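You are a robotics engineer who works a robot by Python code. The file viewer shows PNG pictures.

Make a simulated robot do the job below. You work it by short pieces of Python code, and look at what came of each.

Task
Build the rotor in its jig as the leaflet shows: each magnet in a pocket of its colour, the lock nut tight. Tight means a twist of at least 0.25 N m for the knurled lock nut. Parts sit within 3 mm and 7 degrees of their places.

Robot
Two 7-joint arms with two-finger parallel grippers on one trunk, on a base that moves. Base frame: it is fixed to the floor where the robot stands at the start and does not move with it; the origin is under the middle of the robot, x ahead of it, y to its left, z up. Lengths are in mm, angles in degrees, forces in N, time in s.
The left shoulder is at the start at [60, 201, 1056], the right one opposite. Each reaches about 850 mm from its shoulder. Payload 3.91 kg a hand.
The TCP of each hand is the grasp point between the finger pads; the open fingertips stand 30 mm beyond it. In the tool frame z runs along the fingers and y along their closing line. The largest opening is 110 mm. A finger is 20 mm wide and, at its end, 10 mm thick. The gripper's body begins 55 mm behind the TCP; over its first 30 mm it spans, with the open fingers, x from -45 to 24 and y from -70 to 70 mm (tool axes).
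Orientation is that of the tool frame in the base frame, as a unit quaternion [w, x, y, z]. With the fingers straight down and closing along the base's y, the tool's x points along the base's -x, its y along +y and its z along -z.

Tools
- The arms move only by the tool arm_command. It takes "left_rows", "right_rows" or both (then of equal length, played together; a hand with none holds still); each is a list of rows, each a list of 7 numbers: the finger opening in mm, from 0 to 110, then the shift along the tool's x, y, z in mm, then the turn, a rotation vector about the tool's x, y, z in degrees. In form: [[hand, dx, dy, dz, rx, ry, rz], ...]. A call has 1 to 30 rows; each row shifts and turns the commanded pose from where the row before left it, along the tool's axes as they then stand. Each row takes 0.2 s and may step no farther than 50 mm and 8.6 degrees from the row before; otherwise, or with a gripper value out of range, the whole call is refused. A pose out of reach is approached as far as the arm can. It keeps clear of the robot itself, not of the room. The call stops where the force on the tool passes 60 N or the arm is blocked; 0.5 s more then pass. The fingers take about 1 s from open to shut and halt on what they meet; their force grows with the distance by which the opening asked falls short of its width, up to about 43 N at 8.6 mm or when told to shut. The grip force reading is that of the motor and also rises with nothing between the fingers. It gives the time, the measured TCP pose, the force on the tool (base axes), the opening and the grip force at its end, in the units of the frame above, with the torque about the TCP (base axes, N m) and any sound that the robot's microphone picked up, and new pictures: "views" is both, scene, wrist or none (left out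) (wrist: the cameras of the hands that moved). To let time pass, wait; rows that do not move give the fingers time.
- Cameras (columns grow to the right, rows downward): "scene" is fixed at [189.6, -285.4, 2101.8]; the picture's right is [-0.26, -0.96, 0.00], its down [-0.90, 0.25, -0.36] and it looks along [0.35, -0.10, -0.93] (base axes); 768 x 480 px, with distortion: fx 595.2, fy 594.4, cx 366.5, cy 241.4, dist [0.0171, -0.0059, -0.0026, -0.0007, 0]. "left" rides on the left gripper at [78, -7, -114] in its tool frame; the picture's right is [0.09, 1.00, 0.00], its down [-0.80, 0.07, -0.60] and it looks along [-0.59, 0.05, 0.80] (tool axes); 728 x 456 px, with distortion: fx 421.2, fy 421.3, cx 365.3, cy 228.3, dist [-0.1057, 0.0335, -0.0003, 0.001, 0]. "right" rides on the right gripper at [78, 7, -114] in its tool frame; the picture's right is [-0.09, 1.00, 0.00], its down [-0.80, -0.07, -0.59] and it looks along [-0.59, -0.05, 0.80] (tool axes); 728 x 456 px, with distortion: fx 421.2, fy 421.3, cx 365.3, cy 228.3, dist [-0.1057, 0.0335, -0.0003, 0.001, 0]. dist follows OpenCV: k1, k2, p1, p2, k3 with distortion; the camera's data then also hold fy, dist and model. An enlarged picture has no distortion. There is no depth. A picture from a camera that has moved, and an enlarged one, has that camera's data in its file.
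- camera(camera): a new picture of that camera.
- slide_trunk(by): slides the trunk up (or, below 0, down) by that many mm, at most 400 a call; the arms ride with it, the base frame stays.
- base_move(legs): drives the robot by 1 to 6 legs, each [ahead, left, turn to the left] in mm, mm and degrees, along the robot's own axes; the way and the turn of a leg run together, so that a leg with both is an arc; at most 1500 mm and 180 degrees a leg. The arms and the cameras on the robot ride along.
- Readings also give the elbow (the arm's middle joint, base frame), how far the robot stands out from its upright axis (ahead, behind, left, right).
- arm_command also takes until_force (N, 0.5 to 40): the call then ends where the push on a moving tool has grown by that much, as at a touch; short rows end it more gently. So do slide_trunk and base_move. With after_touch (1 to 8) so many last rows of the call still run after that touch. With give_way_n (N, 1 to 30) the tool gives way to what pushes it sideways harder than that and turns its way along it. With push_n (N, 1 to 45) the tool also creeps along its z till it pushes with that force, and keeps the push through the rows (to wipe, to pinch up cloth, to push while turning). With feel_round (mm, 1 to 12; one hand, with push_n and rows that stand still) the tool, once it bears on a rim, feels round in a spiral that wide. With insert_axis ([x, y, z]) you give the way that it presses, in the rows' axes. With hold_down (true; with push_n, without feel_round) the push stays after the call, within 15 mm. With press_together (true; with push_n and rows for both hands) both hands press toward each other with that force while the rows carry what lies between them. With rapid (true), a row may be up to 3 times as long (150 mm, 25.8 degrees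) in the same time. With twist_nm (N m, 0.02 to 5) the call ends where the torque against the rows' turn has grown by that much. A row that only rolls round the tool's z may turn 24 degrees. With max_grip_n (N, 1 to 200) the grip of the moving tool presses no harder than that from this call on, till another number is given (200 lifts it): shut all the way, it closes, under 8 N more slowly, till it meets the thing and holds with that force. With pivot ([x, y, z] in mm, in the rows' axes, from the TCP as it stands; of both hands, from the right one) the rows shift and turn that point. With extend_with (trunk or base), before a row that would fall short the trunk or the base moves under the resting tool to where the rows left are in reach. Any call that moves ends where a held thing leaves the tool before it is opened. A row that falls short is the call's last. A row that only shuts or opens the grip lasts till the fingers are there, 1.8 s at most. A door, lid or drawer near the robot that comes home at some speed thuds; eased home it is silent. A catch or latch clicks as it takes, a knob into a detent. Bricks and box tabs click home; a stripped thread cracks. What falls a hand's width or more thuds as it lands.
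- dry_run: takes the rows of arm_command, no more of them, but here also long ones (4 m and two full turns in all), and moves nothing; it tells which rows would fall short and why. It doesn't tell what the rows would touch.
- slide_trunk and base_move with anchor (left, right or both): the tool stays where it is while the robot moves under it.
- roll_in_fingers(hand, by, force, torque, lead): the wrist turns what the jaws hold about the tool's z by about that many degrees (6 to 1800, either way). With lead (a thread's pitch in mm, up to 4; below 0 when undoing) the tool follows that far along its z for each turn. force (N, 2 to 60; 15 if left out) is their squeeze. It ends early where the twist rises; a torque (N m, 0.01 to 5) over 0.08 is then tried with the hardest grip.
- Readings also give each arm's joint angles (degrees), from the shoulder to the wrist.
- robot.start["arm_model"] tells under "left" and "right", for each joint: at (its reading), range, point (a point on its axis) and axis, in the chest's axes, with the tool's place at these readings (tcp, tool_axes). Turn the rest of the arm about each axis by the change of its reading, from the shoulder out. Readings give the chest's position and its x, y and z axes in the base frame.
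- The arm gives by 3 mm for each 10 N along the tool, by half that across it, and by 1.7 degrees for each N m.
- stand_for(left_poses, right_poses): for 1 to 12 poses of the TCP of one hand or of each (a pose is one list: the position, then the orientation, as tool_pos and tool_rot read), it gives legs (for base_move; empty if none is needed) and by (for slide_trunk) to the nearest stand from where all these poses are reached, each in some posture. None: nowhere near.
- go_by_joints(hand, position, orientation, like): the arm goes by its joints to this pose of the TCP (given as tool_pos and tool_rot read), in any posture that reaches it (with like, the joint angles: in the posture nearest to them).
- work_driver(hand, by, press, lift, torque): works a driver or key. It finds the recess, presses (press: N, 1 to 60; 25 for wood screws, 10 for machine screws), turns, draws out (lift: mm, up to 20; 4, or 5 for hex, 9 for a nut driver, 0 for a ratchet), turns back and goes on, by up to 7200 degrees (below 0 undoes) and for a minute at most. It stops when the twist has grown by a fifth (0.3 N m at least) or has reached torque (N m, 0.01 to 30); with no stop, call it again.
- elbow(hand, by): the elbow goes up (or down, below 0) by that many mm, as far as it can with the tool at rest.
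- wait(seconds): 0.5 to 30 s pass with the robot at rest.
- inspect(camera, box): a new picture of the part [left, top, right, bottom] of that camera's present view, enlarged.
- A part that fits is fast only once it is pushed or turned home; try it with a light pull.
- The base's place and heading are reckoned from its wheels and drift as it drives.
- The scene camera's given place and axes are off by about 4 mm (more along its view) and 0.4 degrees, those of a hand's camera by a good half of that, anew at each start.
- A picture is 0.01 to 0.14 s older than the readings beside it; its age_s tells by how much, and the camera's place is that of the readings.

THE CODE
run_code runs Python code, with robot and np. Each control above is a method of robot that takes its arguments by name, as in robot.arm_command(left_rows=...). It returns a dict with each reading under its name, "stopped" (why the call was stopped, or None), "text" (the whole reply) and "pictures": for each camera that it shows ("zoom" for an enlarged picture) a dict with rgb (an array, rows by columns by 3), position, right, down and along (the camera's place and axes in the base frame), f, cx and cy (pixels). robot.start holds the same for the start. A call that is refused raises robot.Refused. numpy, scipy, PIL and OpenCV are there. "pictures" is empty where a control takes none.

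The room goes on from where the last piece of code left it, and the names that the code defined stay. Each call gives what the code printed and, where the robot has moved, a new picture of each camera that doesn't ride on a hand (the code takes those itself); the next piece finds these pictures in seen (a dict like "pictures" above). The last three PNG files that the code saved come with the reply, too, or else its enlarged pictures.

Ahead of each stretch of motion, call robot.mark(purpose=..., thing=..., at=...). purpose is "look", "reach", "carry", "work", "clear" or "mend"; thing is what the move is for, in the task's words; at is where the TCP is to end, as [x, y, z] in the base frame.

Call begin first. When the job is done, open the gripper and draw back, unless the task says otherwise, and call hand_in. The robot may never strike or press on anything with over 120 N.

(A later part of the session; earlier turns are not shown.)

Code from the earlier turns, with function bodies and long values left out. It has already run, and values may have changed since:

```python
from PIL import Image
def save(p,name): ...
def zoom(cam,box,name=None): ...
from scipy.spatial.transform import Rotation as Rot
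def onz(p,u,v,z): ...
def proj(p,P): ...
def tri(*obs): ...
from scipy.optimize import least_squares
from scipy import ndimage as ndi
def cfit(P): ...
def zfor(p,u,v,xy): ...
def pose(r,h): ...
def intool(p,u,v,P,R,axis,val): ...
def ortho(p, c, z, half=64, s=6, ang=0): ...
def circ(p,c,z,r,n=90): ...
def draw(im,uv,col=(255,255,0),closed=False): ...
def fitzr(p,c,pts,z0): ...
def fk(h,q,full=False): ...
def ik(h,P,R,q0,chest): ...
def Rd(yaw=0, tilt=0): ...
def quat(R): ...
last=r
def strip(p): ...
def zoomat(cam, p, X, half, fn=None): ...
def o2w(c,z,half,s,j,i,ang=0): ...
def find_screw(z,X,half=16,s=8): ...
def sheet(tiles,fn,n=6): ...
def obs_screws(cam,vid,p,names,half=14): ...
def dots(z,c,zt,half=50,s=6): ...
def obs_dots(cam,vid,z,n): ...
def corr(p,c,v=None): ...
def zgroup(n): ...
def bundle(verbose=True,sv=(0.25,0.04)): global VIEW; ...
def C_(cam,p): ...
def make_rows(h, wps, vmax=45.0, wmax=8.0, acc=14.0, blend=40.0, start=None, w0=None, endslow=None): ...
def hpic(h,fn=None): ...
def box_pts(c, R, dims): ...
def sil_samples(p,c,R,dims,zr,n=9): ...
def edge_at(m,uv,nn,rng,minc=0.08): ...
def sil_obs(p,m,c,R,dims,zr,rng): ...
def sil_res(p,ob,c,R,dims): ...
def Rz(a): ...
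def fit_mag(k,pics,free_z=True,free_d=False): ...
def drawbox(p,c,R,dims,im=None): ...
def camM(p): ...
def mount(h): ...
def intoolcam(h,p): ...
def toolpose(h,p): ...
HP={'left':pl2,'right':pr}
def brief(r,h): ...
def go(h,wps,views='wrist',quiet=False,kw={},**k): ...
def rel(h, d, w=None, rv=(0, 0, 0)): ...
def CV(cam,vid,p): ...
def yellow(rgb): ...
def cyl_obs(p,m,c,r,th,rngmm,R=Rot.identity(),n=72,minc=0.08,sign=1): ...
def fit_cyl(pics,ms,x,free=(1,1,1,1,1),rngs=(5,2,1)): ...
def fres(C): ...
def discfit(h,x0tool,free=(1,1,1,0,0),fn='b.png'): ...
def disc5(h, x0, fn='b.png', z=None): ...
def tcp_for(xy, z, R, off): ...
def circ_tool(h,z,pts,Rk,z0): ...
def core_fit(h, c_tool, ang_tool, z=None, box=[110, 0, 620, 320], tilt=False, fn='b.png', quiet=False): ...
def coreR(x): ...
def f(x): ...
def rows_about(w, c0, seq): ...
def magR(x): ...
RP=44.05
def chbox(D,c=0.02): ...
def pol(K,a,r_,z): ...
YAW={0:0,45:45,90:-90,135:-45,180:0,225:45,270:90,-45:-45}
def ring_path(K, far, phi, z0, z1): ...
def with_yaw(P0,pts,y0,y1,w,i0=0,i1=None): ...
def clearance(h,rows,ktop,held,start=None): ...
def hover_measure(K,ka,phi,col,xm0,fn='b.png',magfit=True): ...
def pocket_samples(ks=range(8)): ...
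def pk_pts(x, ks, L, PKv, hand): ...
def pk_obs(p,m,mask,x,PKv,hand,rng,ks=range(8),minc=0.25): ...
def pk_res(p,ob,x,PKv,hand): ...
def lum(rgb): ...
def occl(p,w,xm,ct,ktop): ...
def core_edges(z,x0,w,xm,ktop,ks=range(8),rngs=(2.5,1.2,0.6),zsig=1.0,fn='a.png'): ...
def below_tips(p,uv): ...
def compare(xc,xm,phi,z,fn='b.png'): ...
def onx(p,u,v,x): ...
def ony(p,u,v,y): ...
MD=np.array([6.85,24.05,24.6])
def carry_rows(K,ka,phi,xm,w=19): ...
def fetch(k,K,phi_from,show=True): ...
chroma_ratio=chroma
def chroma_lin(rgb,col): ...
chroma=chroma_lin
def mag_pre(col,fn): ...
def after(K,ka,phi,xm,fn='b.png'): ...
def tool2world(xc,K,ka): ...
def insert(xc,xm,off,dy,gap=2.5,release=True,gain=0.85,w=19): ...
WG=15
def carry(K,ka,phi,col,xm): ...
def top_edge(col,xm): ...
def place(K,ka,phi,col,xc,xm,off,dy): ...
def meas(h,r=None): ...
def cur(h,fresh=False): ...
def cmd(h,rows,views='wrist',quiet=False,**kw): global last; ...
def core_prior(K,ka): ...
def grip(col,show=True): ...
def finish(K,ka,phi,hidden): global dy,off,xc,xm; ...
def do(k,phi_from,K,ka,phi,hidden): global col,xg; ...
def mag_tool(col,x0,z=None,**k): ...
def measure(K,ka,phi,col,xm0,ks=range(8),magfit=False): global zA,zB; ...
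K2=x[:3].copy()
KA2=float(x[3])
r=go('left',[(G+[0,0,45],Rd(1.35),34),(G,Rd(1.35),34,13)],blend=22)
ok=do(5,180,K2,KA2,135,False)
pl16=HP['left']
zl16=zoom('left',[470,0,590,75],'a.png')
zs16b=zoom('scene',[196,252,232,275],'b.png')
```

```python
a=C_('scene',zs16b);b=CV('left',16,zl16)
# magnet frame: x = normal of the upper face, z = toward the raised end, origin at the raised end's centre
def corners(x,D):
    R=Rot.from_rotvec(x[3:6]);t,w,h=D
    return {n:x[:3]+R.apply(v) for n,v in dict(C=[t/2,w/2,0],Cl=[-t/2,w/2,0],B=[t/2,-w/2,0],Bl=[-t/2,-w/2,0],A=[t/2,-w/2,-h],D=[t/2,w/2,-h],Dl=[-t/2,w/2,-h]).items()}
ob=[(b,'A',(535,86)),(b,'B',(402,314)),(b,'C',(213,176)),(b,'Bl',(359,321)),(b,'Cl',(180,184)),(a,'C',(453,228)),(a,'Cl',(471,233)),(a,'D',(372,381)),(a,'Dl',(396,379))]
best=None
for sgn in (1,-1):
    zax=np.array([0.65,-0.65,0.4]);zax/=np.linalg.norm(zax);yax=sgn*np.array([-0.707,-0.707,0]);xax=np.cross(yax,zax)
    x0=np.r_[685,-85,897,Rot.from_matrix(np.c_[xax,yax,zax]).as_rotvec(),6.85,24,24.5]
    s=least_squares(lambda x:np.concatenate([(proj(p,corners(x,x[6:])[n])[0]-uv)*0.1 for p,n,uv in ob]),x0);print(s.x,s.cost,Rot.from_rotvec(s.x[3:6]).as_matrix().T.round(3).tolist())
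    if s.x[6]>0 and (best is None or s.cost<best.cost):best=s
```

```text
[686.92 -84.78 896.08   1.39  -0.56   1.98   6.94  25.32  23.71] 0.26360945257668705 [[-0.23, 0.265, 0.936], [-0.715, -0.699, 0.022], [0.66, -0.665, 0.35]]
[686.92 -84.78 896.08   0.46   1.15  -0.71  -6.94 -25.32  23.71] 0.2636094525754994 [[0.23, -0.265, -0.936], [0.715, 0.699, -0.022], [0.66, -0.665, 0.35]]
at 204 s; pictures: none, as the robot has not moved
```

```python
def box_fit(pics,masks,x,D,freeD,rngs=(1.5,0.8,0.4)):
    x=np.r_[x[:6],D];xi=x.copy();ms=[chroma(p['rgb'],'b') for p in pics]
    for g in rngs:
        obs=[]
        for p,m,mk in zip(pics,ms,masks):
            ppm=p['f']/((x[:3]-p['position'])@p['along']);o=[]
            for l,nn in sil_samples(p,x[:3],Rot.from_rotvec(x[3:6]),x[6:],(-99,1),n=14):
                uv=proj(p,x[:3]+Rot.from_rotvec(x[3:6]).apply(l*x[6:]))[0]
                if mk(uv):
                    e=edge_at(m,uv,nn,g*ppm)
                    if e is not None:o.append((l,nn,e))
            obs.append(o)
        s=least_squares(lambda y:np.r_[np.concatenate([sil_res(p,o,y[:3],Rot.from_rotvec(y[3:6]),y[6:]) for p,o in zip(pics,obs)]),(y[6:]-xi[6:])*np.where(freeD,0.001,30)],x,loss='cauchy',f_scale=0.1);x=s.x
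    return x,s.cost,[len(o) for o in obs]
masks=[lambda uv:uv[0]>355-(uv[1]-150)*0.5,lambda uv:uv[1]>15]
for D,fr in [([6.85,24.6,24.05],[0,1,1]),([6.85,24.6,24.05],[0,0,0]),([6.85,24.05,24.6],[0,0,0])]:
    print(box_fit([a,b],masks,best.x,np.array(D),np.array(fr)))
print('rib top',tri((a,512,86),(b,105,411)),tri((a,374,125),(b,294,357)),tri((a,527,164),(b,92,294)))
print('rib foot',onz(a,390,158,885.4),onz(a,525,120,885.4),onz(a,543,199,885.4),onz(b,72,246,885.4),onz(b,85,364,885.4))
```

```text
(array([686.45, -85.16, 897.15,   1.36,  -0.61,   2.01,   6.85,  25.1 ,  23.92]), np.float64(0.14132359194818944), [51, 59])
(array([686.35, -85.42, 897.17,   1.37,  -0.66,   2.02,   6.85,  24.6 ,  24.05]), np.float64(0.2749556068772355), [46, 59])
(array([686.8 , -84.99, 897.51,   1.4 ,  -0.59,   1.98,   6.85,  24.05,  24.6 ]), np.float64(0.15943335519064333), [37, 42])
rib top (array([ 699.52, -103.18,  890.51]), [np.float64(0.3898013788960505), np.float64(0.3898013788961587)]) (array([698.66, -83.73, 891.6 ]), [np.float64(0.43604084970692986), np.float64(0.4360408497069588)]) (array([ 687.92, -102.99,  889.11]), [np.float64(0.1992531674543384), np.float64(0.1992531674543781)])
rib foot [695.4  -84.22 885.4 ] [ 695.89 -103.54  885.4 ] [ 683.59 -103.8   885.4 ] [ 683.8 -103.6  885.4] [ 696.01 -103.41  885.4 ]
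at 204 s; pictures: none, as the robot has not moved
```

```python
xb,_,_=box_fit([a,b],masks,best.x,np.array([6.85,24.9,24.05]),np.array([0,0,0]));Rb=Rot.from_rotvec(xb[3:6]);n_,a_,u_=Rb.as_matrix().T
cm=xb[:3]-u_*12.0;aE=a_*np.sign(a_[0]);print('centre',cm,'n',n_,'aE',aE,'u',u_,'tilt',np.degrees(np.arcsin(u_[2])))
print('low lower edge z',(cm-u_*12-n_*3.43)[2],'low upper',(cm-u_*12+n_*3.43)[2],'high lower',(cm+u_*12-n_*3.43)[2])
def slant_pose(cm,aE,u_,al=42,be=8,zc=None,along=7.0):
    aH=np.array([aE[0],aE[1],0]);aH/=np.linalg.norm(aH);uh=np.cross(aH,[0,0,1.]);uh*=np.sign(uh@u_)
    c=uh*np.cos(np.radians(be))+np.array([0,0,np.sin(np.radians(be))]);m=np.cross(aH,c);m*=np.sign(m[2]);al=np.radians(al)
    z=-np.cos(al)*m-np.sin(al)*aH;x=np.sin(al)*m-np.cos(al)*aH;R=Rot.from_matrix(np.c_[x,np.cross(z,x),z])
    cor=cm+aH*along+m*((zc-cm[2])/m[2]);return cor-R.apply([-10,0,30]),R,m
Pg,Rg,mup=slant_pose(cm,aE,u_,zc=cm[2]-3.2);print(Pg,Rg.as_matrix())
rows=make_rows('left',[(Pg+[0,0,55],Rg,36),(Pg+mup*18,Rg,34,14)],blend=20)
print(len(rows),robot.dry_run(left_rows=rows)['text'])
```

```text
centre [678.77 -77.12 892.85] n [-0.3   0.24  0.92] aE [0.72 0.7  0.05] u [ 0.63 -0.68  0.38] tilt 22.405490357253523
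low lower edge z 885.1090712103179 low upper 891.4414940803296 high lower 894.2568864675101
[690.37 -60.87 918.35] [[-0.6  -0.69 -0.41]
 [-0.45  0.71 -0.54]
 [ 0.66 -0.14 -0.74]]
15 every row is in reach
at 204 s; pictures: scene
```

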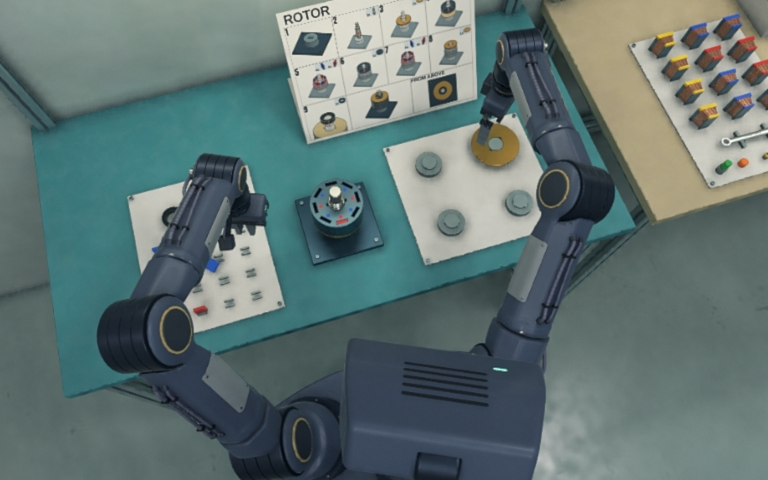

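```python
robot.mark(purpose='mend',thing='fallen blue magnet',at=[float(round(v)) for v in Pg])
r=cmd('left',rows);save(HP['left'],'a.png')
zl17=zoom('left',[290,100,440,230],'b.png')
def lying_fit(z,xb,fn='c.png',free=(0,0,0),mask=lambda uv:True):
    p=C_('left',z);m=chroma_ratio(z['rgb'],'b');lab,n=ndi.label(ndi.binary_opening(m>0.47,iterations=2));c0=xb[:3]-Rot.from_rotvec(xb[3:6]).apply([0,0,12]);uv=proj(p,c0)[0]
    best=min(range(1,n+1),key=lambda i:np.linalg.norm(np.array(ndi.center_of_mass(lab==i))[::-1]-uv)+(1e4 if (lab==i).sum()<8000 else 0));i,j=ndi.center_of_mass(lab==best)
    x=xb.copy();x[:3]+=onz(p,j,i,c0[2])-c0;x0=x.copy();D=xb[6:];m=chroma(z['rgb'],'b')
    for g in (2.5,1.2,0.6):
        R=Rot.from_rotvec(x[3:6]);ppm=p['f']/((x[:3]-p['position'])@p['along']);o=[]
        for l,nn in sil_samples(p,x[:3],R,x[6:],(-99,1),n=14):
            uv=proj(p,x[:3]+R.apply(l*x[6:]))[0];e=edge_at(m,uv,nn,g*ppm) if mask(uv) else None
            if e is not None:o.append((l,nn,e))
        s=least_squares(lambda y:np.r_[sil_res(p,o,y[:3],Rot.from_rotvec(y[3:6]),y[6:]),(y[6:]-D)*np.where(free,0.001,30),(y[3:6]-x0[3:6])*3,(y[2]-x0[2])*0.1],x,loss='cauchy',f_scale=0.1);x=s.x
    Image.fromarray(drawbox(p,x[:3],Rot.from_rotvec(x[3:6]),x[6:])).save(fn);print(x,len(o),np.median(np.abs(s.fun)).round(3));return x
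x_=lying_fit(zl17,xb,free=(0,1,1));xb2=lying_fit(zl17,xb)
```

```text
measured - commanded [-2.29  2.58 -0.53]
t=207.3 left P=[686.77 -56.98 935.9 ] (read [-0.87  0.98 -0.5 ]) yaw=44.06 z=[-23.51 -30.95] F=[-0.7, 1.1, -0.2] T=[-0.01, 0.01, 0.01] w=35.0 g=0.1 stop=None
[686.61 -76.67 928.29   1.35  -0.59   2.01   6.85  20.81  19.57] 84 0.012
[685.24 -85.48 898.85   1.29  -0.61   2.06   6.85  24.9   24.05] 84 0.031
at 207 s; pictures: scene, a.png, b.png, c.png
```

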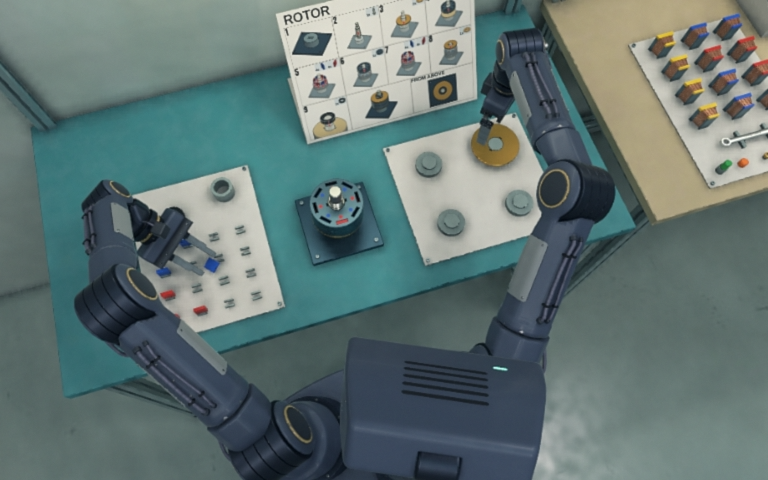

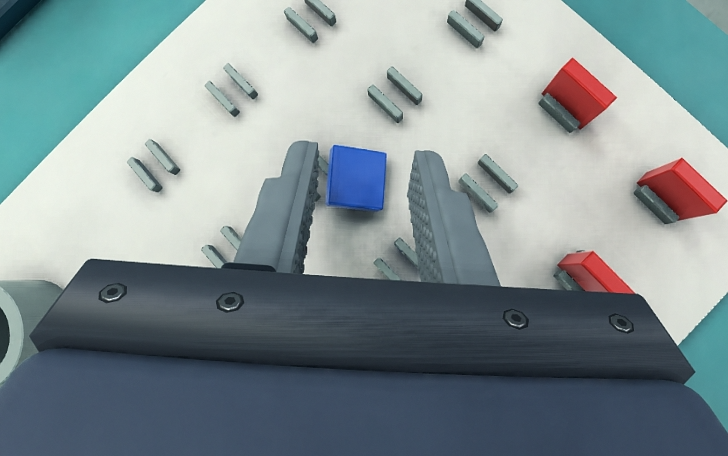

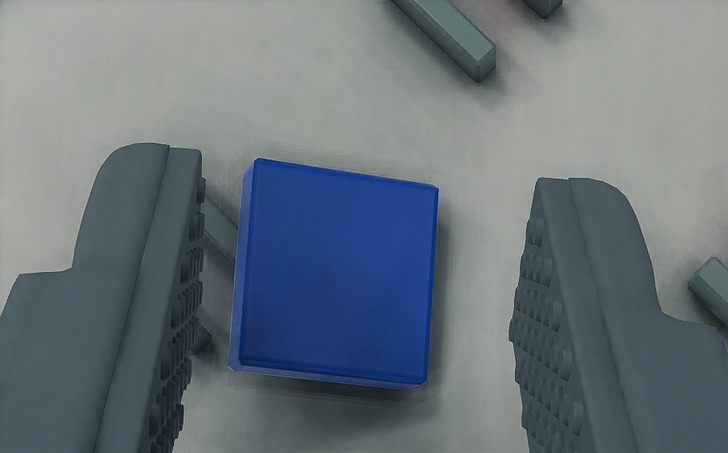

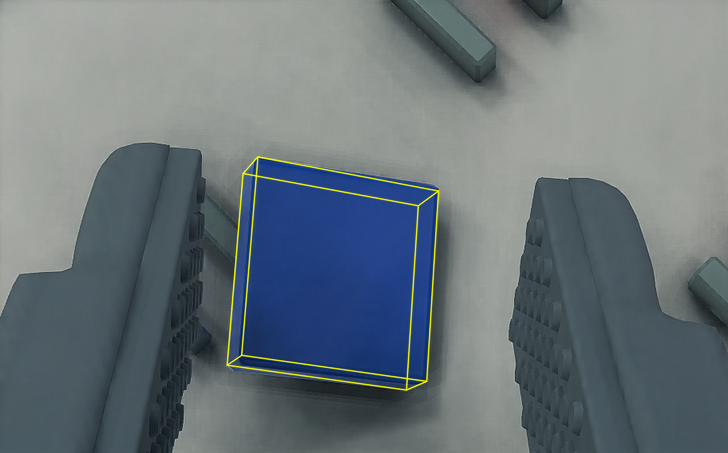

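```python
Rb=Rot.from_rotvec(xb2[3:6]);n_,a_,u_=Rb.as_matrix().T;cm2=xb2[:3]-u_*12.0;print(cm2,a_,u_)
Pc,Rc_=toolpose('left',zl17);Pm,Rm=meas('left');print(Pc,Pm)
# take the height half from the fit and half from the readings, along the line of sight
o=C_('left',zl17)['position'];zz=0.5*(cm2[2]+cm[2]+(Pc[2]-Pm[2]));cm2=o+(cm2-o)*(zz-o[2])/(cm2[2]-o[2]);print(cm2)
Pg2,Rg2,mup=slant_pose(cm2,aE,np.array([0.63,-0.68,0.38]),zc=cm2[2]-3.2)
d=Pg2-Pc;print(d,np.degrees((Rc_.inv()*Rg2).as_rotvec()))
dv=mup*(d@mup);dl=d-dv;print(dl,d@mup)
T_=lambda v:[float(q) for q in Rc_.inv().apply(v)]
rows=[[35,*T_(dl*0.6+dv*0.15),0,0,0],[35,*T_(dl*0.4+dv*0.25),0,0,0],[32,*T_(dv*0.2),0,0,0]]
r=cmd('left',rows,until_force=3)
zl18=zoom('left',[290,120,440,250],'b.png');zs18=zoom('scene',[190,245,238,280],'a.png')
```

```text
[677.84 -77.46 893.86] [-0.72 -0.7  -0.05] [ 0.62 -0.67  0.42]
[686.77 -56.98 935.9 ] [686.34 -56.49 935.65]
[677.81 -77.55 893.48]
[  2.64  -4.32 -16.91] [ 0.08 -0.11 -0.03]
[ 0.95 -2.58  0.35] -17.436718054977142
   measured - commanded [ 2.28  1.79 -0.81]
t=208.5 left P=[691.66 -58.92 925.48] (read [ 0.14 -1.38 -0.78]) yaw=44.04 z=[-23.48 -30.92] F=[-0.1, -1.0, 0.9] T=[-0.05, 0.0, 0.03] w=31.9 g=0.1 stop=None
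at 209 s; pictures: scene, b.png, a.png
```

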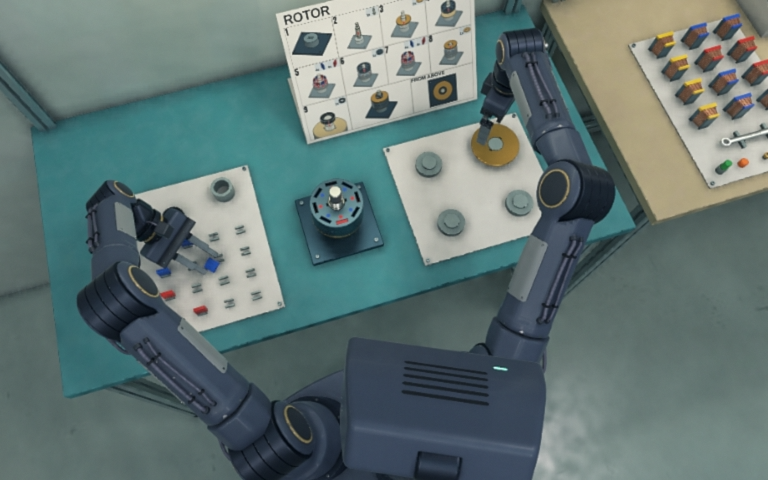

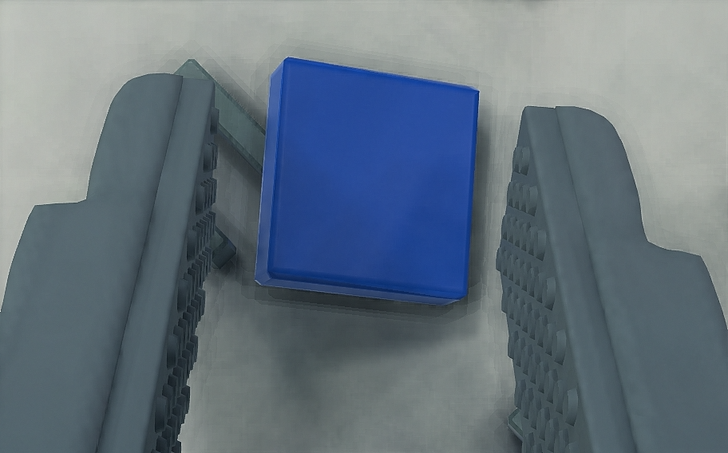

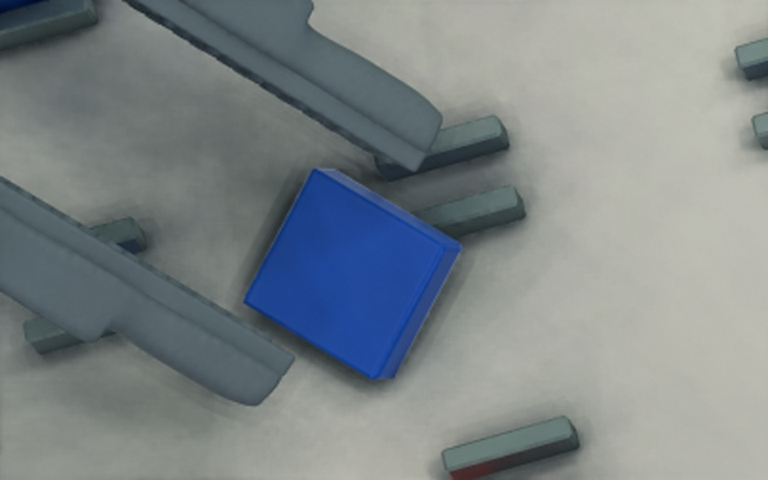

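```python
xb3=lying_fit(zl18,xb);Rb=Rot.from_rotvec(xb3[3:6]);cm3=xb3[:3]-Rb.apply([0,0,12.]);Pc,Rc_=toolpose('left',zl18);print(cm3)
o=C_('left',zl18)['position'];zz=0.5*(cm3[2]+cm[2]+0.4);cm3=o+(cm3-o)*(zz-o[2])/(cm3[2]-o[2])
Pg3,_,mup=slant_pose(cm3,aE,np.array([0.63,-0.68,0.38]),zc=cm3[2]-3.4);d=Pg3-Pc;dv=mup*(d@mup);dl=d-dv;print(dl,d@mup)
rows=[[32,*T_(dl*0.8+dv*0.3),0,0,0]]+[[32,*T_(dv*0.175),0,0,0]]*4
r=cmd('left',rows,until_force=2.5)
zl18=zoom('left',[290,130,440,260],'b.png');zs18=zoom('scene',[190,245,238,280],'a.png')
```

```text
[686.28 -84.06 898.93   1.3   -0.61   2.05   6.85  24.9   24.05] 84 0.03
[678.84 -76.02 894.02]
[-1.87 -0.32 -0.15] -6.460507044030751
   measured - commanded [ 1.64 -0.46  0.03]
t=209.9 left P=[692.17 -61.83 918.59] (read [-2.37 -0.67  1.11]) yaw=44.00 z=[-23.57 -30.91] F=[0.0, -0.7, 0.8] T=[-0.07, 0.04, 0.02] w=32.0 g=0.3 stop=None
at 210 s; pictures: scene, c.png, b.png, a.png
```

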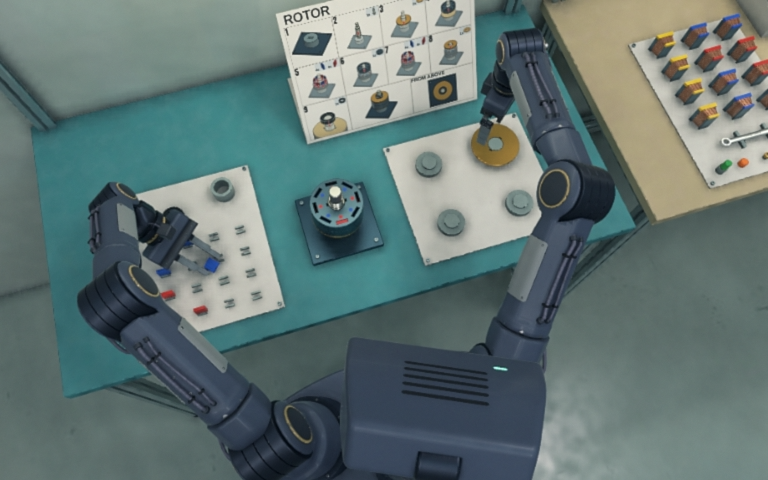

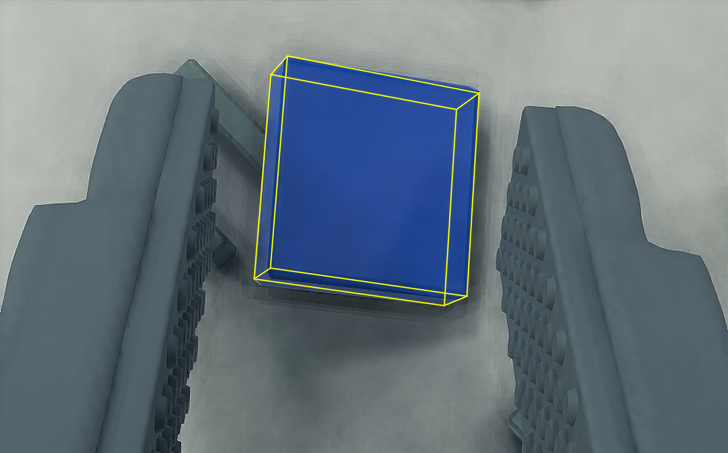

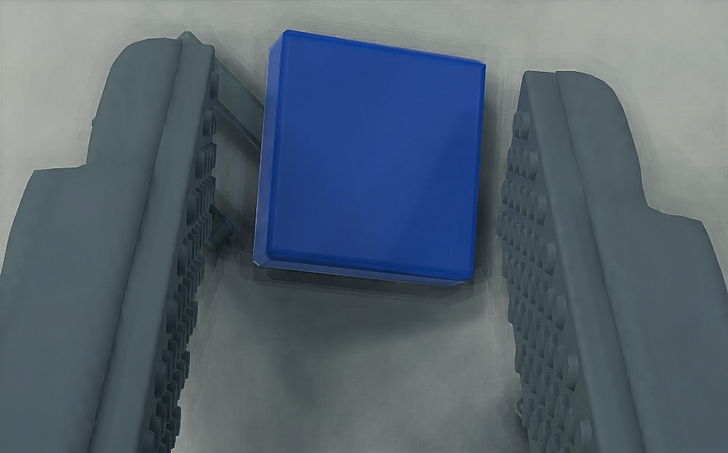

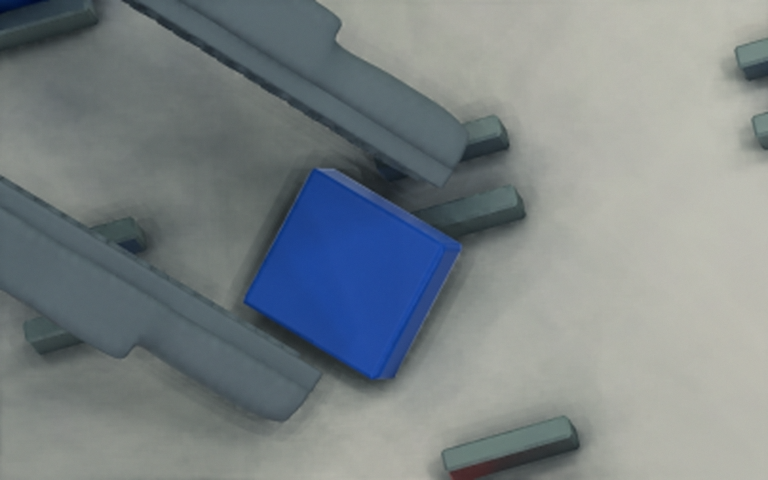

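```python
aH=np.array([aE[0],aE[1],0]);aH/=np.linalg.norm(aH)
r=cmd('left',[[32,*T_(-aH*1.2-mup*0.7),0,0,0],[32,*T_(-mup*0.7),0,0,0],[32,*T_(-mup*0.6),0,0,0]],until_force=2.0)
r=cmd('left',[[22,0,0,0,0,0,0],[22,0,0,0,0,0,0]])
zl18=zoom('left',[290,130,440,260],'b.png');zs18=zoom('scene',[190,245,238,280],'a.png')
```

```text
t=210.9 left P=[690.25 -61.83 919.49] (read [-0.15 -1.47  0.31]) yaw=43.97 z=[-23.65 -30.86] F=[-0.3, 0.2, 0.8] T=[0.02, 0.02, -0.03] w=31.9 g=0.1 stop=stopped in row 2 (left hand): the force on the tool changed by as much as was asked; the commanded pose now lies on the row's line, as far along as the tool got
   > stopped in row 2 (left hand): the force on the tool changed by as much as was asked; the commanded pose now lies on the row's line, as far along as the tool got
   measured - commanded [-1.1  -0.22 -1.04]
t=211.6 left P=[689.45 -63.36 918.2 ] (read [-0.75  1.16  0.8 ]) yaw=44.02 z=[-23.6  -30.92] F=[0.0, -0.1, -0.3] T=[0.01, 0.0, -0.01] w=24.0 g=9.6 stop=None
at 212 s; pictures: scene, b.png, a.png
```

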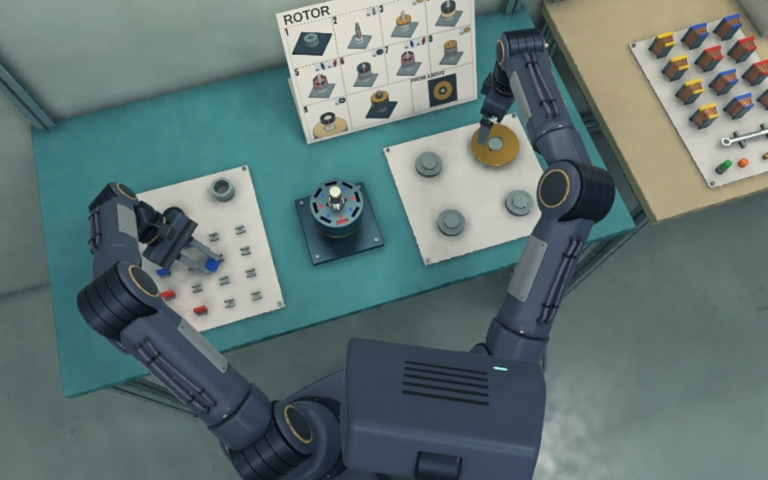

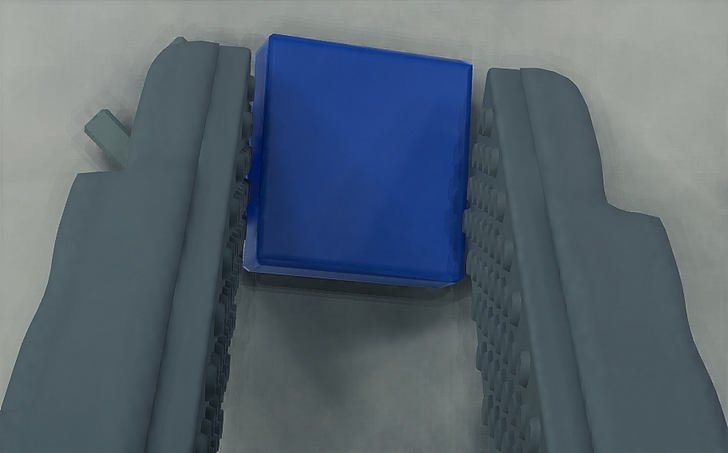

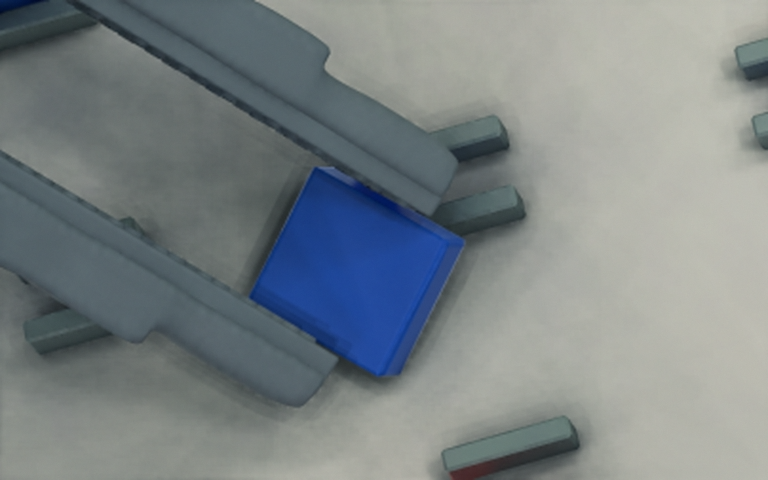

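```python
P,R=cur('left')
r=go('left',[(P+[0,0,22],R,22,9)],acc=5)
zl19=zoom('left',[290,130,440,260],'b.png')
def held_fit(z,x,fn='c.png',rngs=(2.5,1.2,0.6)):
    p=C_('left',intoolcam('left',z));m=chroma(z['rgb'],'b');x0=x.copy();D=np.array([6.85,24.9,24.05])
    for g in rngs:
        R=Rot.from_rotvec(x[3:6]);ppm=p['f']/((x[:3]-p['position'])@p['along']);o=[]
        for l,nn in sil_samples(p,x[:3],R,D,(-99,1),n=14):
            X=x[:3]+R.apply(l*D);uv=proj(p,X)[0]
            e=edge_at(m,uv,nn,g*ppm) if (abs(X[1])<10 or X[2]>33) else None
            if e is not None:o.append((l,nn,e))
        s=least_squares(lambda y:np.r_[sil_res(p,o,y[:3],Rot.from_rotvec(y[3:6]),D),(y[3:6]-x0[3:6])*4,(y[:3]-x0[:3])*0.15],x,loss='cauchy',f_scale=0.1);x=s.x
    Image.fromarray(drawbox(p,x[:3],Rot.from_rotvec(x[3:6]),D)).save(fn);R=Rot.from_rotvec(x[3:6])
    print('centre',x[:3]-R.apply([0,0,12]),'n,a,u',R.as_matrix().T.round(3).tolist(),len(o),np.median(np.abs(s.fun)).round(3));return x
Pt,Rt=toolpose('left',zl18);Pt=np.array([689.2,-62.8,918.6])
xh=np.r_[Rt.inv().apply(xb[:3]-Pt),(Rt.inv()*Rot.from_rotvec(xb[3:6])).as_rotvec()];print(xh)
xh=held_fit(zl19,xh)
```

```text
measured - commanded [-1.85  0.12 -0.85]
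t=212.7 left P=[687.35 -62.2  939.95] (read [ 0.85 -0.7   0.65]) yaw=44.00 z=[-23.6  -30.81] F=[0.0, -0.8, -0.3] T=[0.0, -0.02, -0.01] w=24.0 g=9.4 stop=None
[ -2.29 -11.1   28.84   1.57   0.81  -0.43]
centre [-2.28  0.17 27.96] n,a,u [[0.681, 0.267, -0.682], [0.713, -0.033, 0.7], [0.165, -0.963, -0.213]] 42 0.013
at 213 s; pictures: scene, b.png, c.png
```

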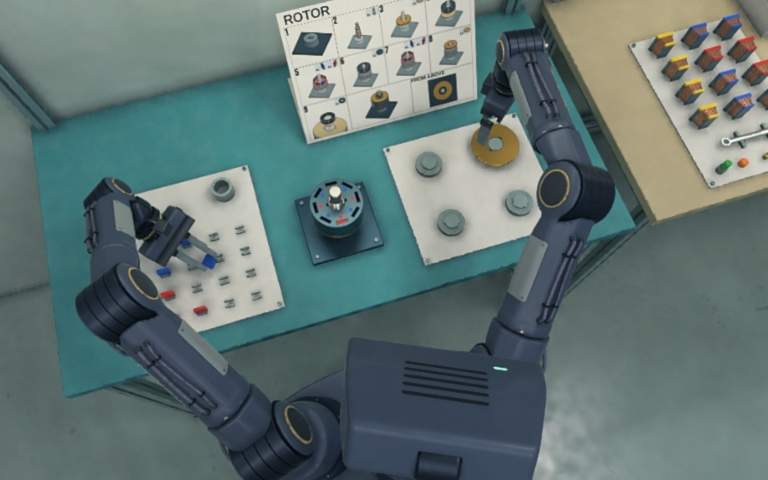

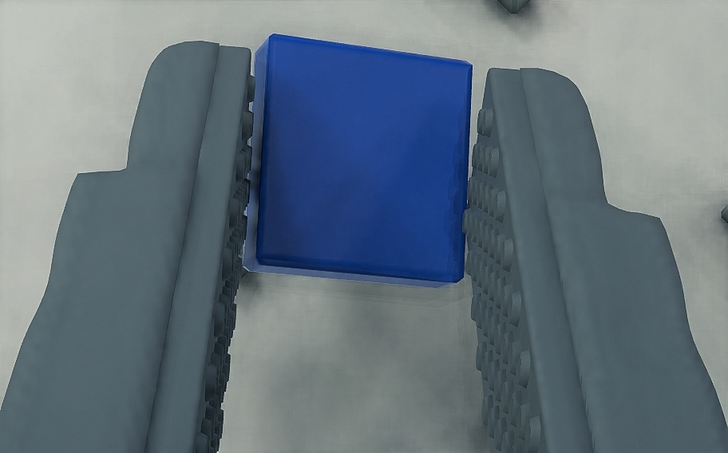

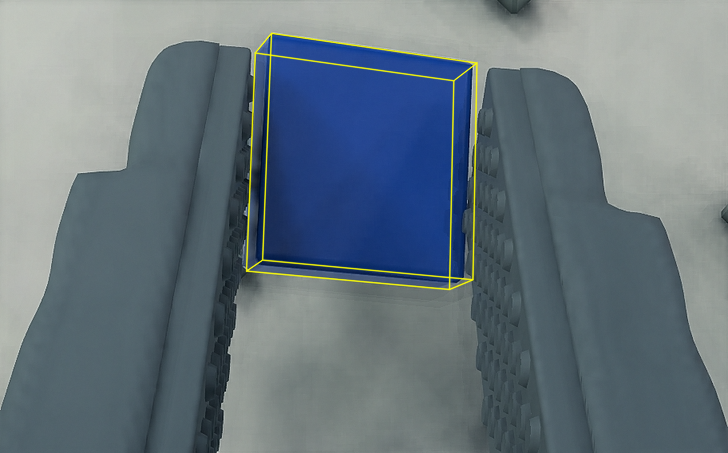

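```python
Rh=Rot.from_rotvec(xh[3:6]);n_h,a_h,u_h=Rh.as_matrix().T;c_h=xh[:3]-12*u_h;b_h=c_h+12.45*a_h
tl=np.degrees(np.arctan2(a_h[0],a_h[2]));print(tl)
Rs=Rd(44)*Rot.from_euler('y',-tl,degrees=True);print(Rs.apply(a_h),Rs.as_matrix())
SP=np.array([666,-123,885.3]);Ps=SP-Rs.apply(b_h);print(Ps,'camera',Ps+Rs.apply([78,-7,-114]))
P,R=cur('left');c0=P+R.apply(c_h);c1=SP+[0,0,12.45+22];wps=[]
for t in (0.25,0.5,0.75,1):
    Rt=R*Rot.from_rotvec(t*(R.inv()*Rs).as_rotvec());wps.append((c0+t*(c1-c0)+[0,0,8*np.sin(np.pi*t)]-Rt.apply(c_h),Rt,22))
wps.append((Ps+[0,0,5],Rs,22,9))
rows=make_rows('left',wps,wmax=7,acc=10,blend=15);print(len(rows),robot.dry_run(left_rows=rows)['text'])
q=np.array(last['left_joint angles']);ch=np.array(last['chest position'])
for w in wps:q,e=ik('left',w[0],w[1],q,ch);print(q.round(0),round(e,1))
```

```text
45.53956217634612
[ 0.02 -0.02 -1.  ] [[-0.5  -0.69  0.51]
 [-0.49  0.72  0.5 ]
 [-0.71  0.   -0.7 ]]
[ 650.33 -137.8   915.7 ] camera [ 557.36 -237.31  939.88]
18 every row is in reach
[ 6. 33. -7. 88. -0. 69. 31.] 0.0
[-10.  24. -14. 105. -17.  47.  49.] 0.0
[-45.  29. -43. 119. -38.  28.  80.] 0.0
[-74.  64. -71. 128. -19.   7.  85.] 0.0
[-73.  68. -69. 128. -10.   4.  79.] 0.0
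at 213 s; pictures: scene
```

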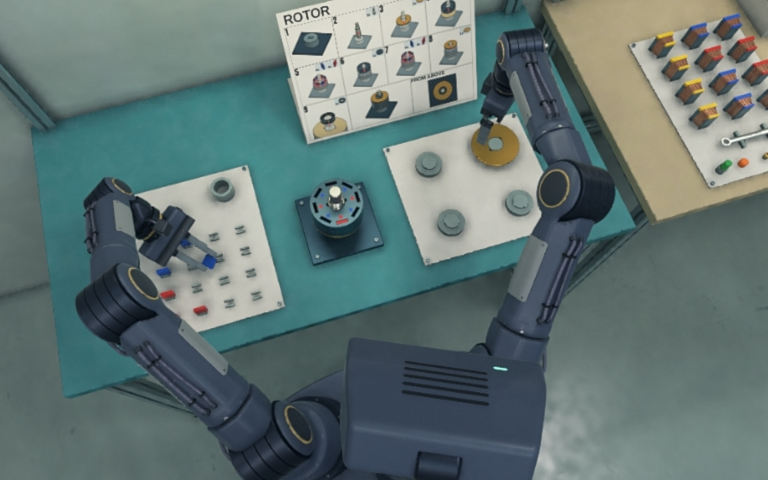

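```python
robot.mark(purpose='mend',thing='fallen blue magnet',at=[float(round(v)) for v in Ps])
r=cmd('left',rows)
zl20=zoom('left',[290,130,440,260],'b.png');xh2=held_fit(zl20,xh);zs20=zoom('scene',[205,245,269,295],'a.png');print(last['left_joint angles'])
```

```text
measured - commanded [-0.29 -0.56  0.49]
t=216.7 left P=[ 650.47 -137.72  921.19] (read [-0.87 -1.28  0.01]) yaw=43.91 z=[29.63 28.15] F=[0.1, 0.3, -0.4] T=[-0.02, 0.03, 0.01] w=24.0 g=9.7 stop=None
centre [-2.38  0.21 28.1 ] n,a,u [[0.677, 0.273, -0.684], [0.716, -0.031, 0.697], [0.169, -0.962, -0.217]] 35 0.01
[-59.6, 48.4, -49.4, 128.6, -87.1, 24.8, 147.9]
at 217 s; pictures: scene, b.png, c.png, a.png
```

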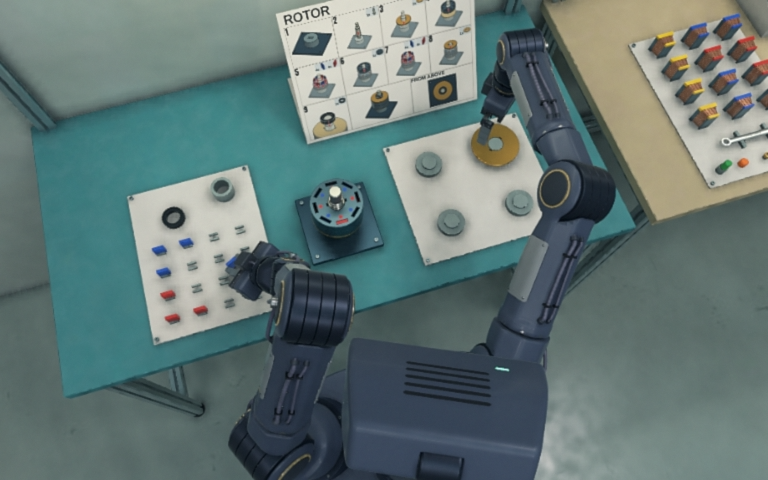

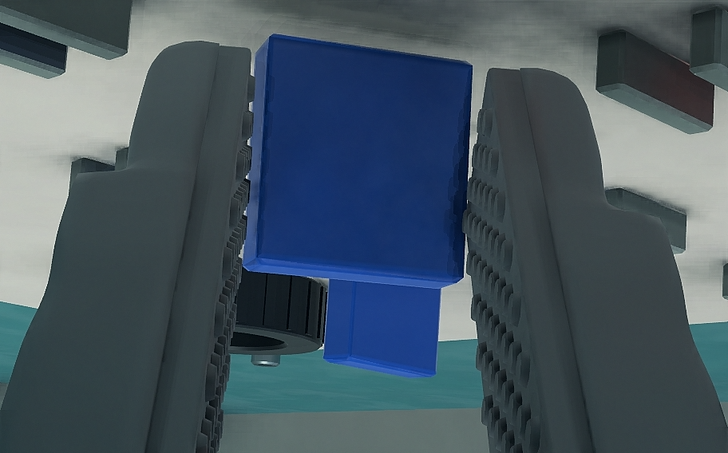

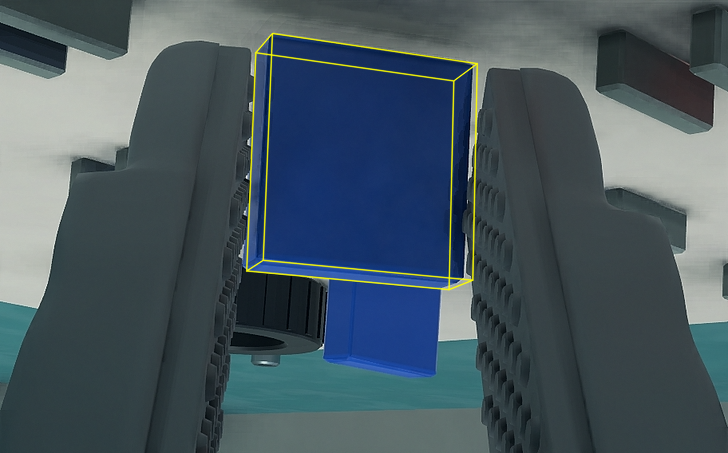

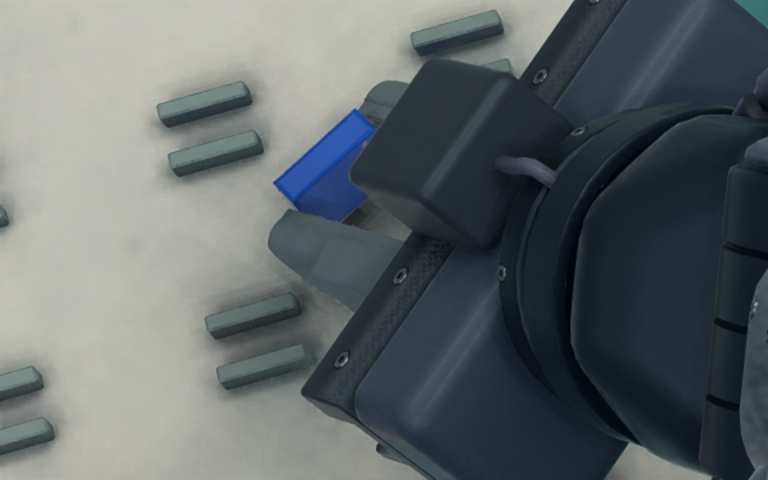

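```python
r=cmd('left',[rel('left',[0,0,-2.5],22)]+[rel('left',[0,0,-1.2],22)]*5,until_force=2.5)
zl20=zoom('left',[290,120,440,260],'c.png')
if r['stopped']:
    r=cmd('left',[[34,0,0,0,0,0,0],[34,0,0,0,0,0,0]])
zl20=zoom('left',[290,120,440,260],'b.png');zs20=zoom('scene',[205,245,269,295],'a.png')
```

```text
t=217.9 left P=[ 649.62 -138.23  917.57] (read [ 0.48 -0.87  0.53]) yaw=43.92 z=[29.59 28.26] F=[-0.5, -0.4, 1.9] T=[0.01, -0.05, -0.01] w=24.1 g=9.8 stop=stopped in row 4 (left hand): the force on the tool changed by as much as was asked; the commanded pose now lies on the row's line, as far along as the tool got
   > stopped in row 4 (left hand): the force on the tool changed by as much as was asked; the commanded pose now lies on the row's line, as far along as the tool got
   measured - commanded [-0.45  0.1  -0.04]
t=219.4 left P=[ 649.13 -138.13  917.58] (read [ 0.57 -0.87  0.42]) yaw=43.90 z=[29.56 28.3 ] F=[-0.7, 0.2, 0.9] T=[-0.01, -0.01, 0.02] w=34.1 g=0.0 stop=None
at 219 s; pictures: scene, c.png, b.png, a.png
```

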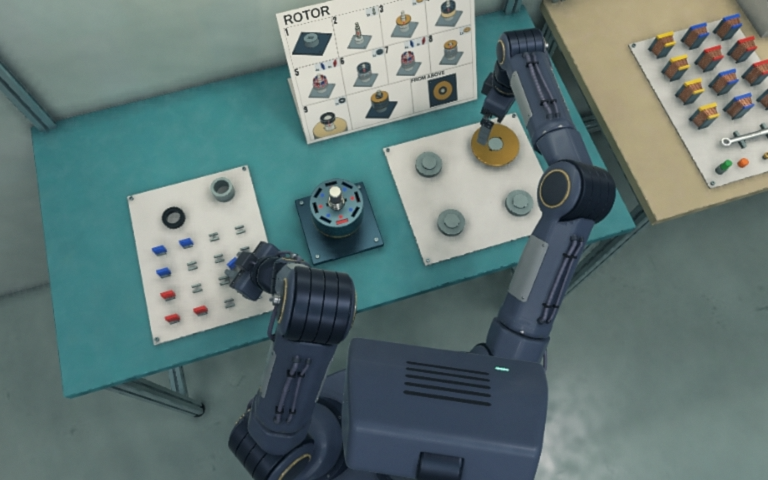

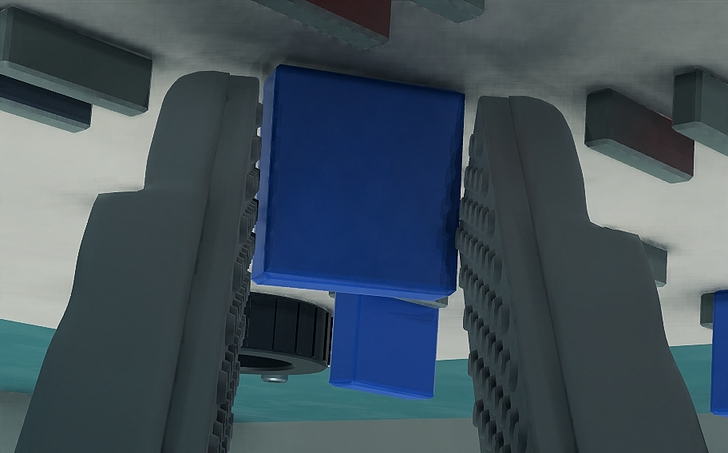

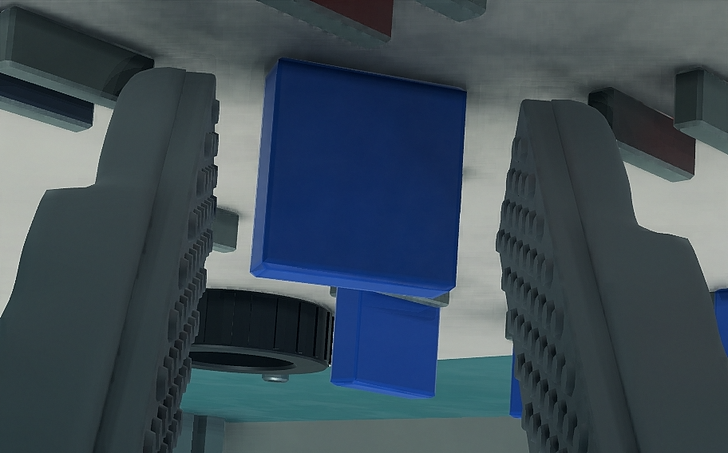

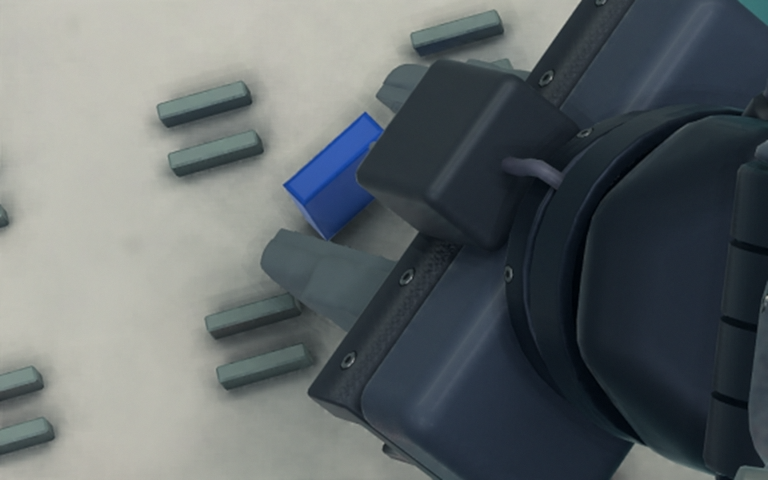

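```python
p=C_('scene',zs20);A=onz(p,283,185,910.6);B=onz(p,366,112,910.6);e=(A-B)/np.linalg.norm(A-B);ym=np.degrees(np.arctan2(e[1],e[0]))-90
Mc=(A+B)/2-3.43*np.array([np.cos(np.radians(ym)),np.sin(np.radians(ym)),0]);print(Mc,ym,np.linalg.norm(A-B))
P,R=cur('left');G=Mc+[0,0,20];Rv=Rd(ym)
mid=R*Rot.from_rotvec(0.12*(R.inv()*Rv).as_rotvec())
robot.mark(purpose='mend',thing='fallen blue magnet',at=[float(round(v)) for v in G])
r=go('left',[(P+[0,0,26],mid,42,14),(G+[0,0,22],Rv,42),(G,Rv,36,10)],blend=10)
xm=mag_pre('b','c.png');print(last['left_joint angles'])
```

```text
[ 667.66 -122.47  910.6 ] 29.659776051418092 23.915464342651024
   measured - commanded [-1.01  3.27 -1.57]
t=222.5 left P=[ 667.3  -119.29  928.96] (read [-1.3   0.19  0.14]) yaw=30.01 z=[ 0.08 -0.29] F=[0.0, -0.9, -0.1] T=[-0.02, 0.02, -0.04] w=36.0 g=0.0 stop=None
magnet in tool [ 0.41 -2.1  18.61 -0.1   0.03 -0.01] n 36 res 0.016
[-10.4, 29.2, -13.1, 104.5, -18.4, 47.9, 41.6]
at 222 s; pictures: scene, c.png
```

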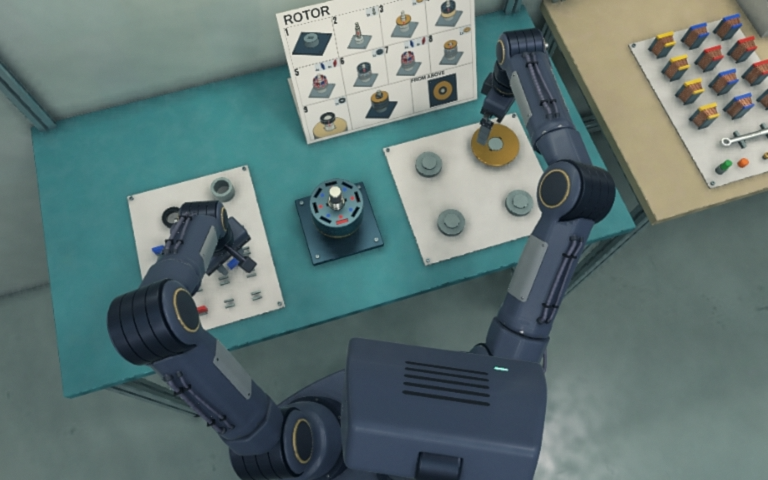

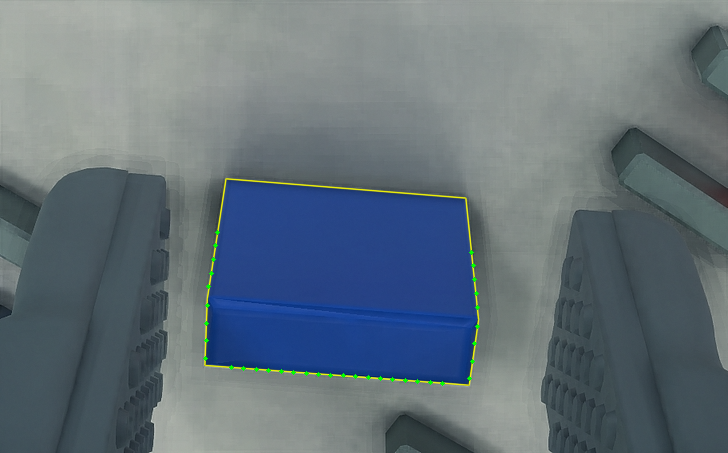

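```python
def yaw_of(R):M=R.as_matrix();return float(np.degrees(np.arctan2(-M[0,1],M[1,1])))
def carry_rows(K,ka,phi,xm,w=19):
    P,R=cur('left');y1=YAW[phi]+ka;R1=Rd(y1);zh=K[2]+5+MD[2]+xm[2]
    T=tcp_for(pol(K,phi+ka,RP,0),zh,R1,[xm[0],0,0])
    pts=[(P+[0,0,44],20)]+[(q,) for q in ring_path(K,P,phi,zh+26,0)]+[(T+[0,0,28],30),(T+[0,0,14],12),(T,8)]
    return make_rows('left',with_yaw(P,pts,yaw_of(R),y1,w,0,len(pts)-3),blend=30,acc=9,vmax=40,wmax=7.5),T
def grip(col,show=True):
    xm=mag_pre(col,'c.png' if show else None)
    assert abs(xm[0])<4.5 and abs(xm[1])<4.5 and 16<xm[2]<25,xm
    dz=float(xm[2]-19) if xm[2]>20.5 else 0.
    rows=[[WG,0,0,0,0,0,0]]*2
    if abs(xm[1])>1 or dz:rows=[[29,0,float(xm[1]+0.1),dz,0,0,0]]+rows
    r=cmd('left',rows);assert not r['stopped'] and 21<r['left_width']<24.5
    xg=mag_tool(col,[xm[0],0,xm[2]-dz,0,0,0],zr=(-23.5,1),fn='c.png',sig=(5,1,0.5,0.1,0.1,0.3),valid=below_tips)
    return col,xg
col,xg=grip('b')
ok=finish(K2,KA2,135,False)
```

```text
magnet in tool [ 0.42 -2.1  18.6  -0.1   0.03 -0.01] n 36 res 0.016
   measured - commanded [ 0.66  0.64 -0.56]
t=223.5 left P=[ 669.91 -122.13  928.79] (read [-1.91 -0.57  1.41]) yaw=30.03 z=[-0.06 -0.18] F=[0.7, -0.6, 2.5] T=[0.02, 0.02, -0.01] w=22.5 g=43.2 stop=None
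magnet in tool [ 0.51 -0.09 18.78  0.   -0.   -0.06] n 20 res 0.013
   measured - commanded [ 0.1  -0.86 -0.32]
t=227.5 left P=[ 673.65 -332.65 1039.92] (read [-1.45 -1.25  0.98]) yaw=-44.38 z=[-0.18  0.22] F=[0.5, -0.8, 0.1] T=[-0.04, 0.01, -0.03] w=22.5 g=42.8 stop=None
core in tool [-42.98   0.27  47.63 135.27   0.08  -0.29] prior diff [ 0.13 -0.04 -0.21  0.04] sd [0.12 0.05 0.26 0.1 ] n 54 res 0.007
pocket [ 1.07  0.48 47.85] magnet bottom [ 0.51 -0.09 43.38] offset [0.57 0.56 4.48] dyaw 0.33
magnet in tool [ 0.49 -0.09 18.78  0.   -0.   -0.04] n 16 res 0.012
magnet in tool [ 0.51 -0.1  18.76 -0.01  0.04  0.03] n 37 res 0.015
pocket [ 1.07  0.48 47.85] magnet bottom [ 0.53 -0.1  43.36] offset [0.54 0.57 4.49] dyaw 0.24
   measured - commanded [-0.01 -0.6   0.16]
t=229.1 left P=[ 673.22 -332.26 1024.64] (read [-0.72 -0.74  1.56]) yaw=-44.75 z=[-0.13  0.36] F=[-2.4, 0.6, -0.7] T=[0.04, 0.02, 0.02] w=22.5 g=42.8 stop=None
   measured - commanded [ 0.29 -1.72  0.86]
t=229.9 left P=[ 673.91 -334.34 1025.71] (read [-1.51  0.94  0.89]) yaw=-44.70 z=[0.24 0.39] F=[0.5, 0.2, 0.4] T=[-0.01, 0.0, 0.03] w=33.4 g=0.0 stop=None
core in tool [-42.49   0.77  33.33 134.93   0.4   -0.11] prior diff [-0.14  0.15 -0.39 -0.01] sd [0.35 0.19 0.67 0.23] n 32 res 0.012
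after release: pocket - magnet place [1.05 0.81] tip gap 3.418486136909202
at 230 s; pictures: scene, c.png, a.png, b.png
```

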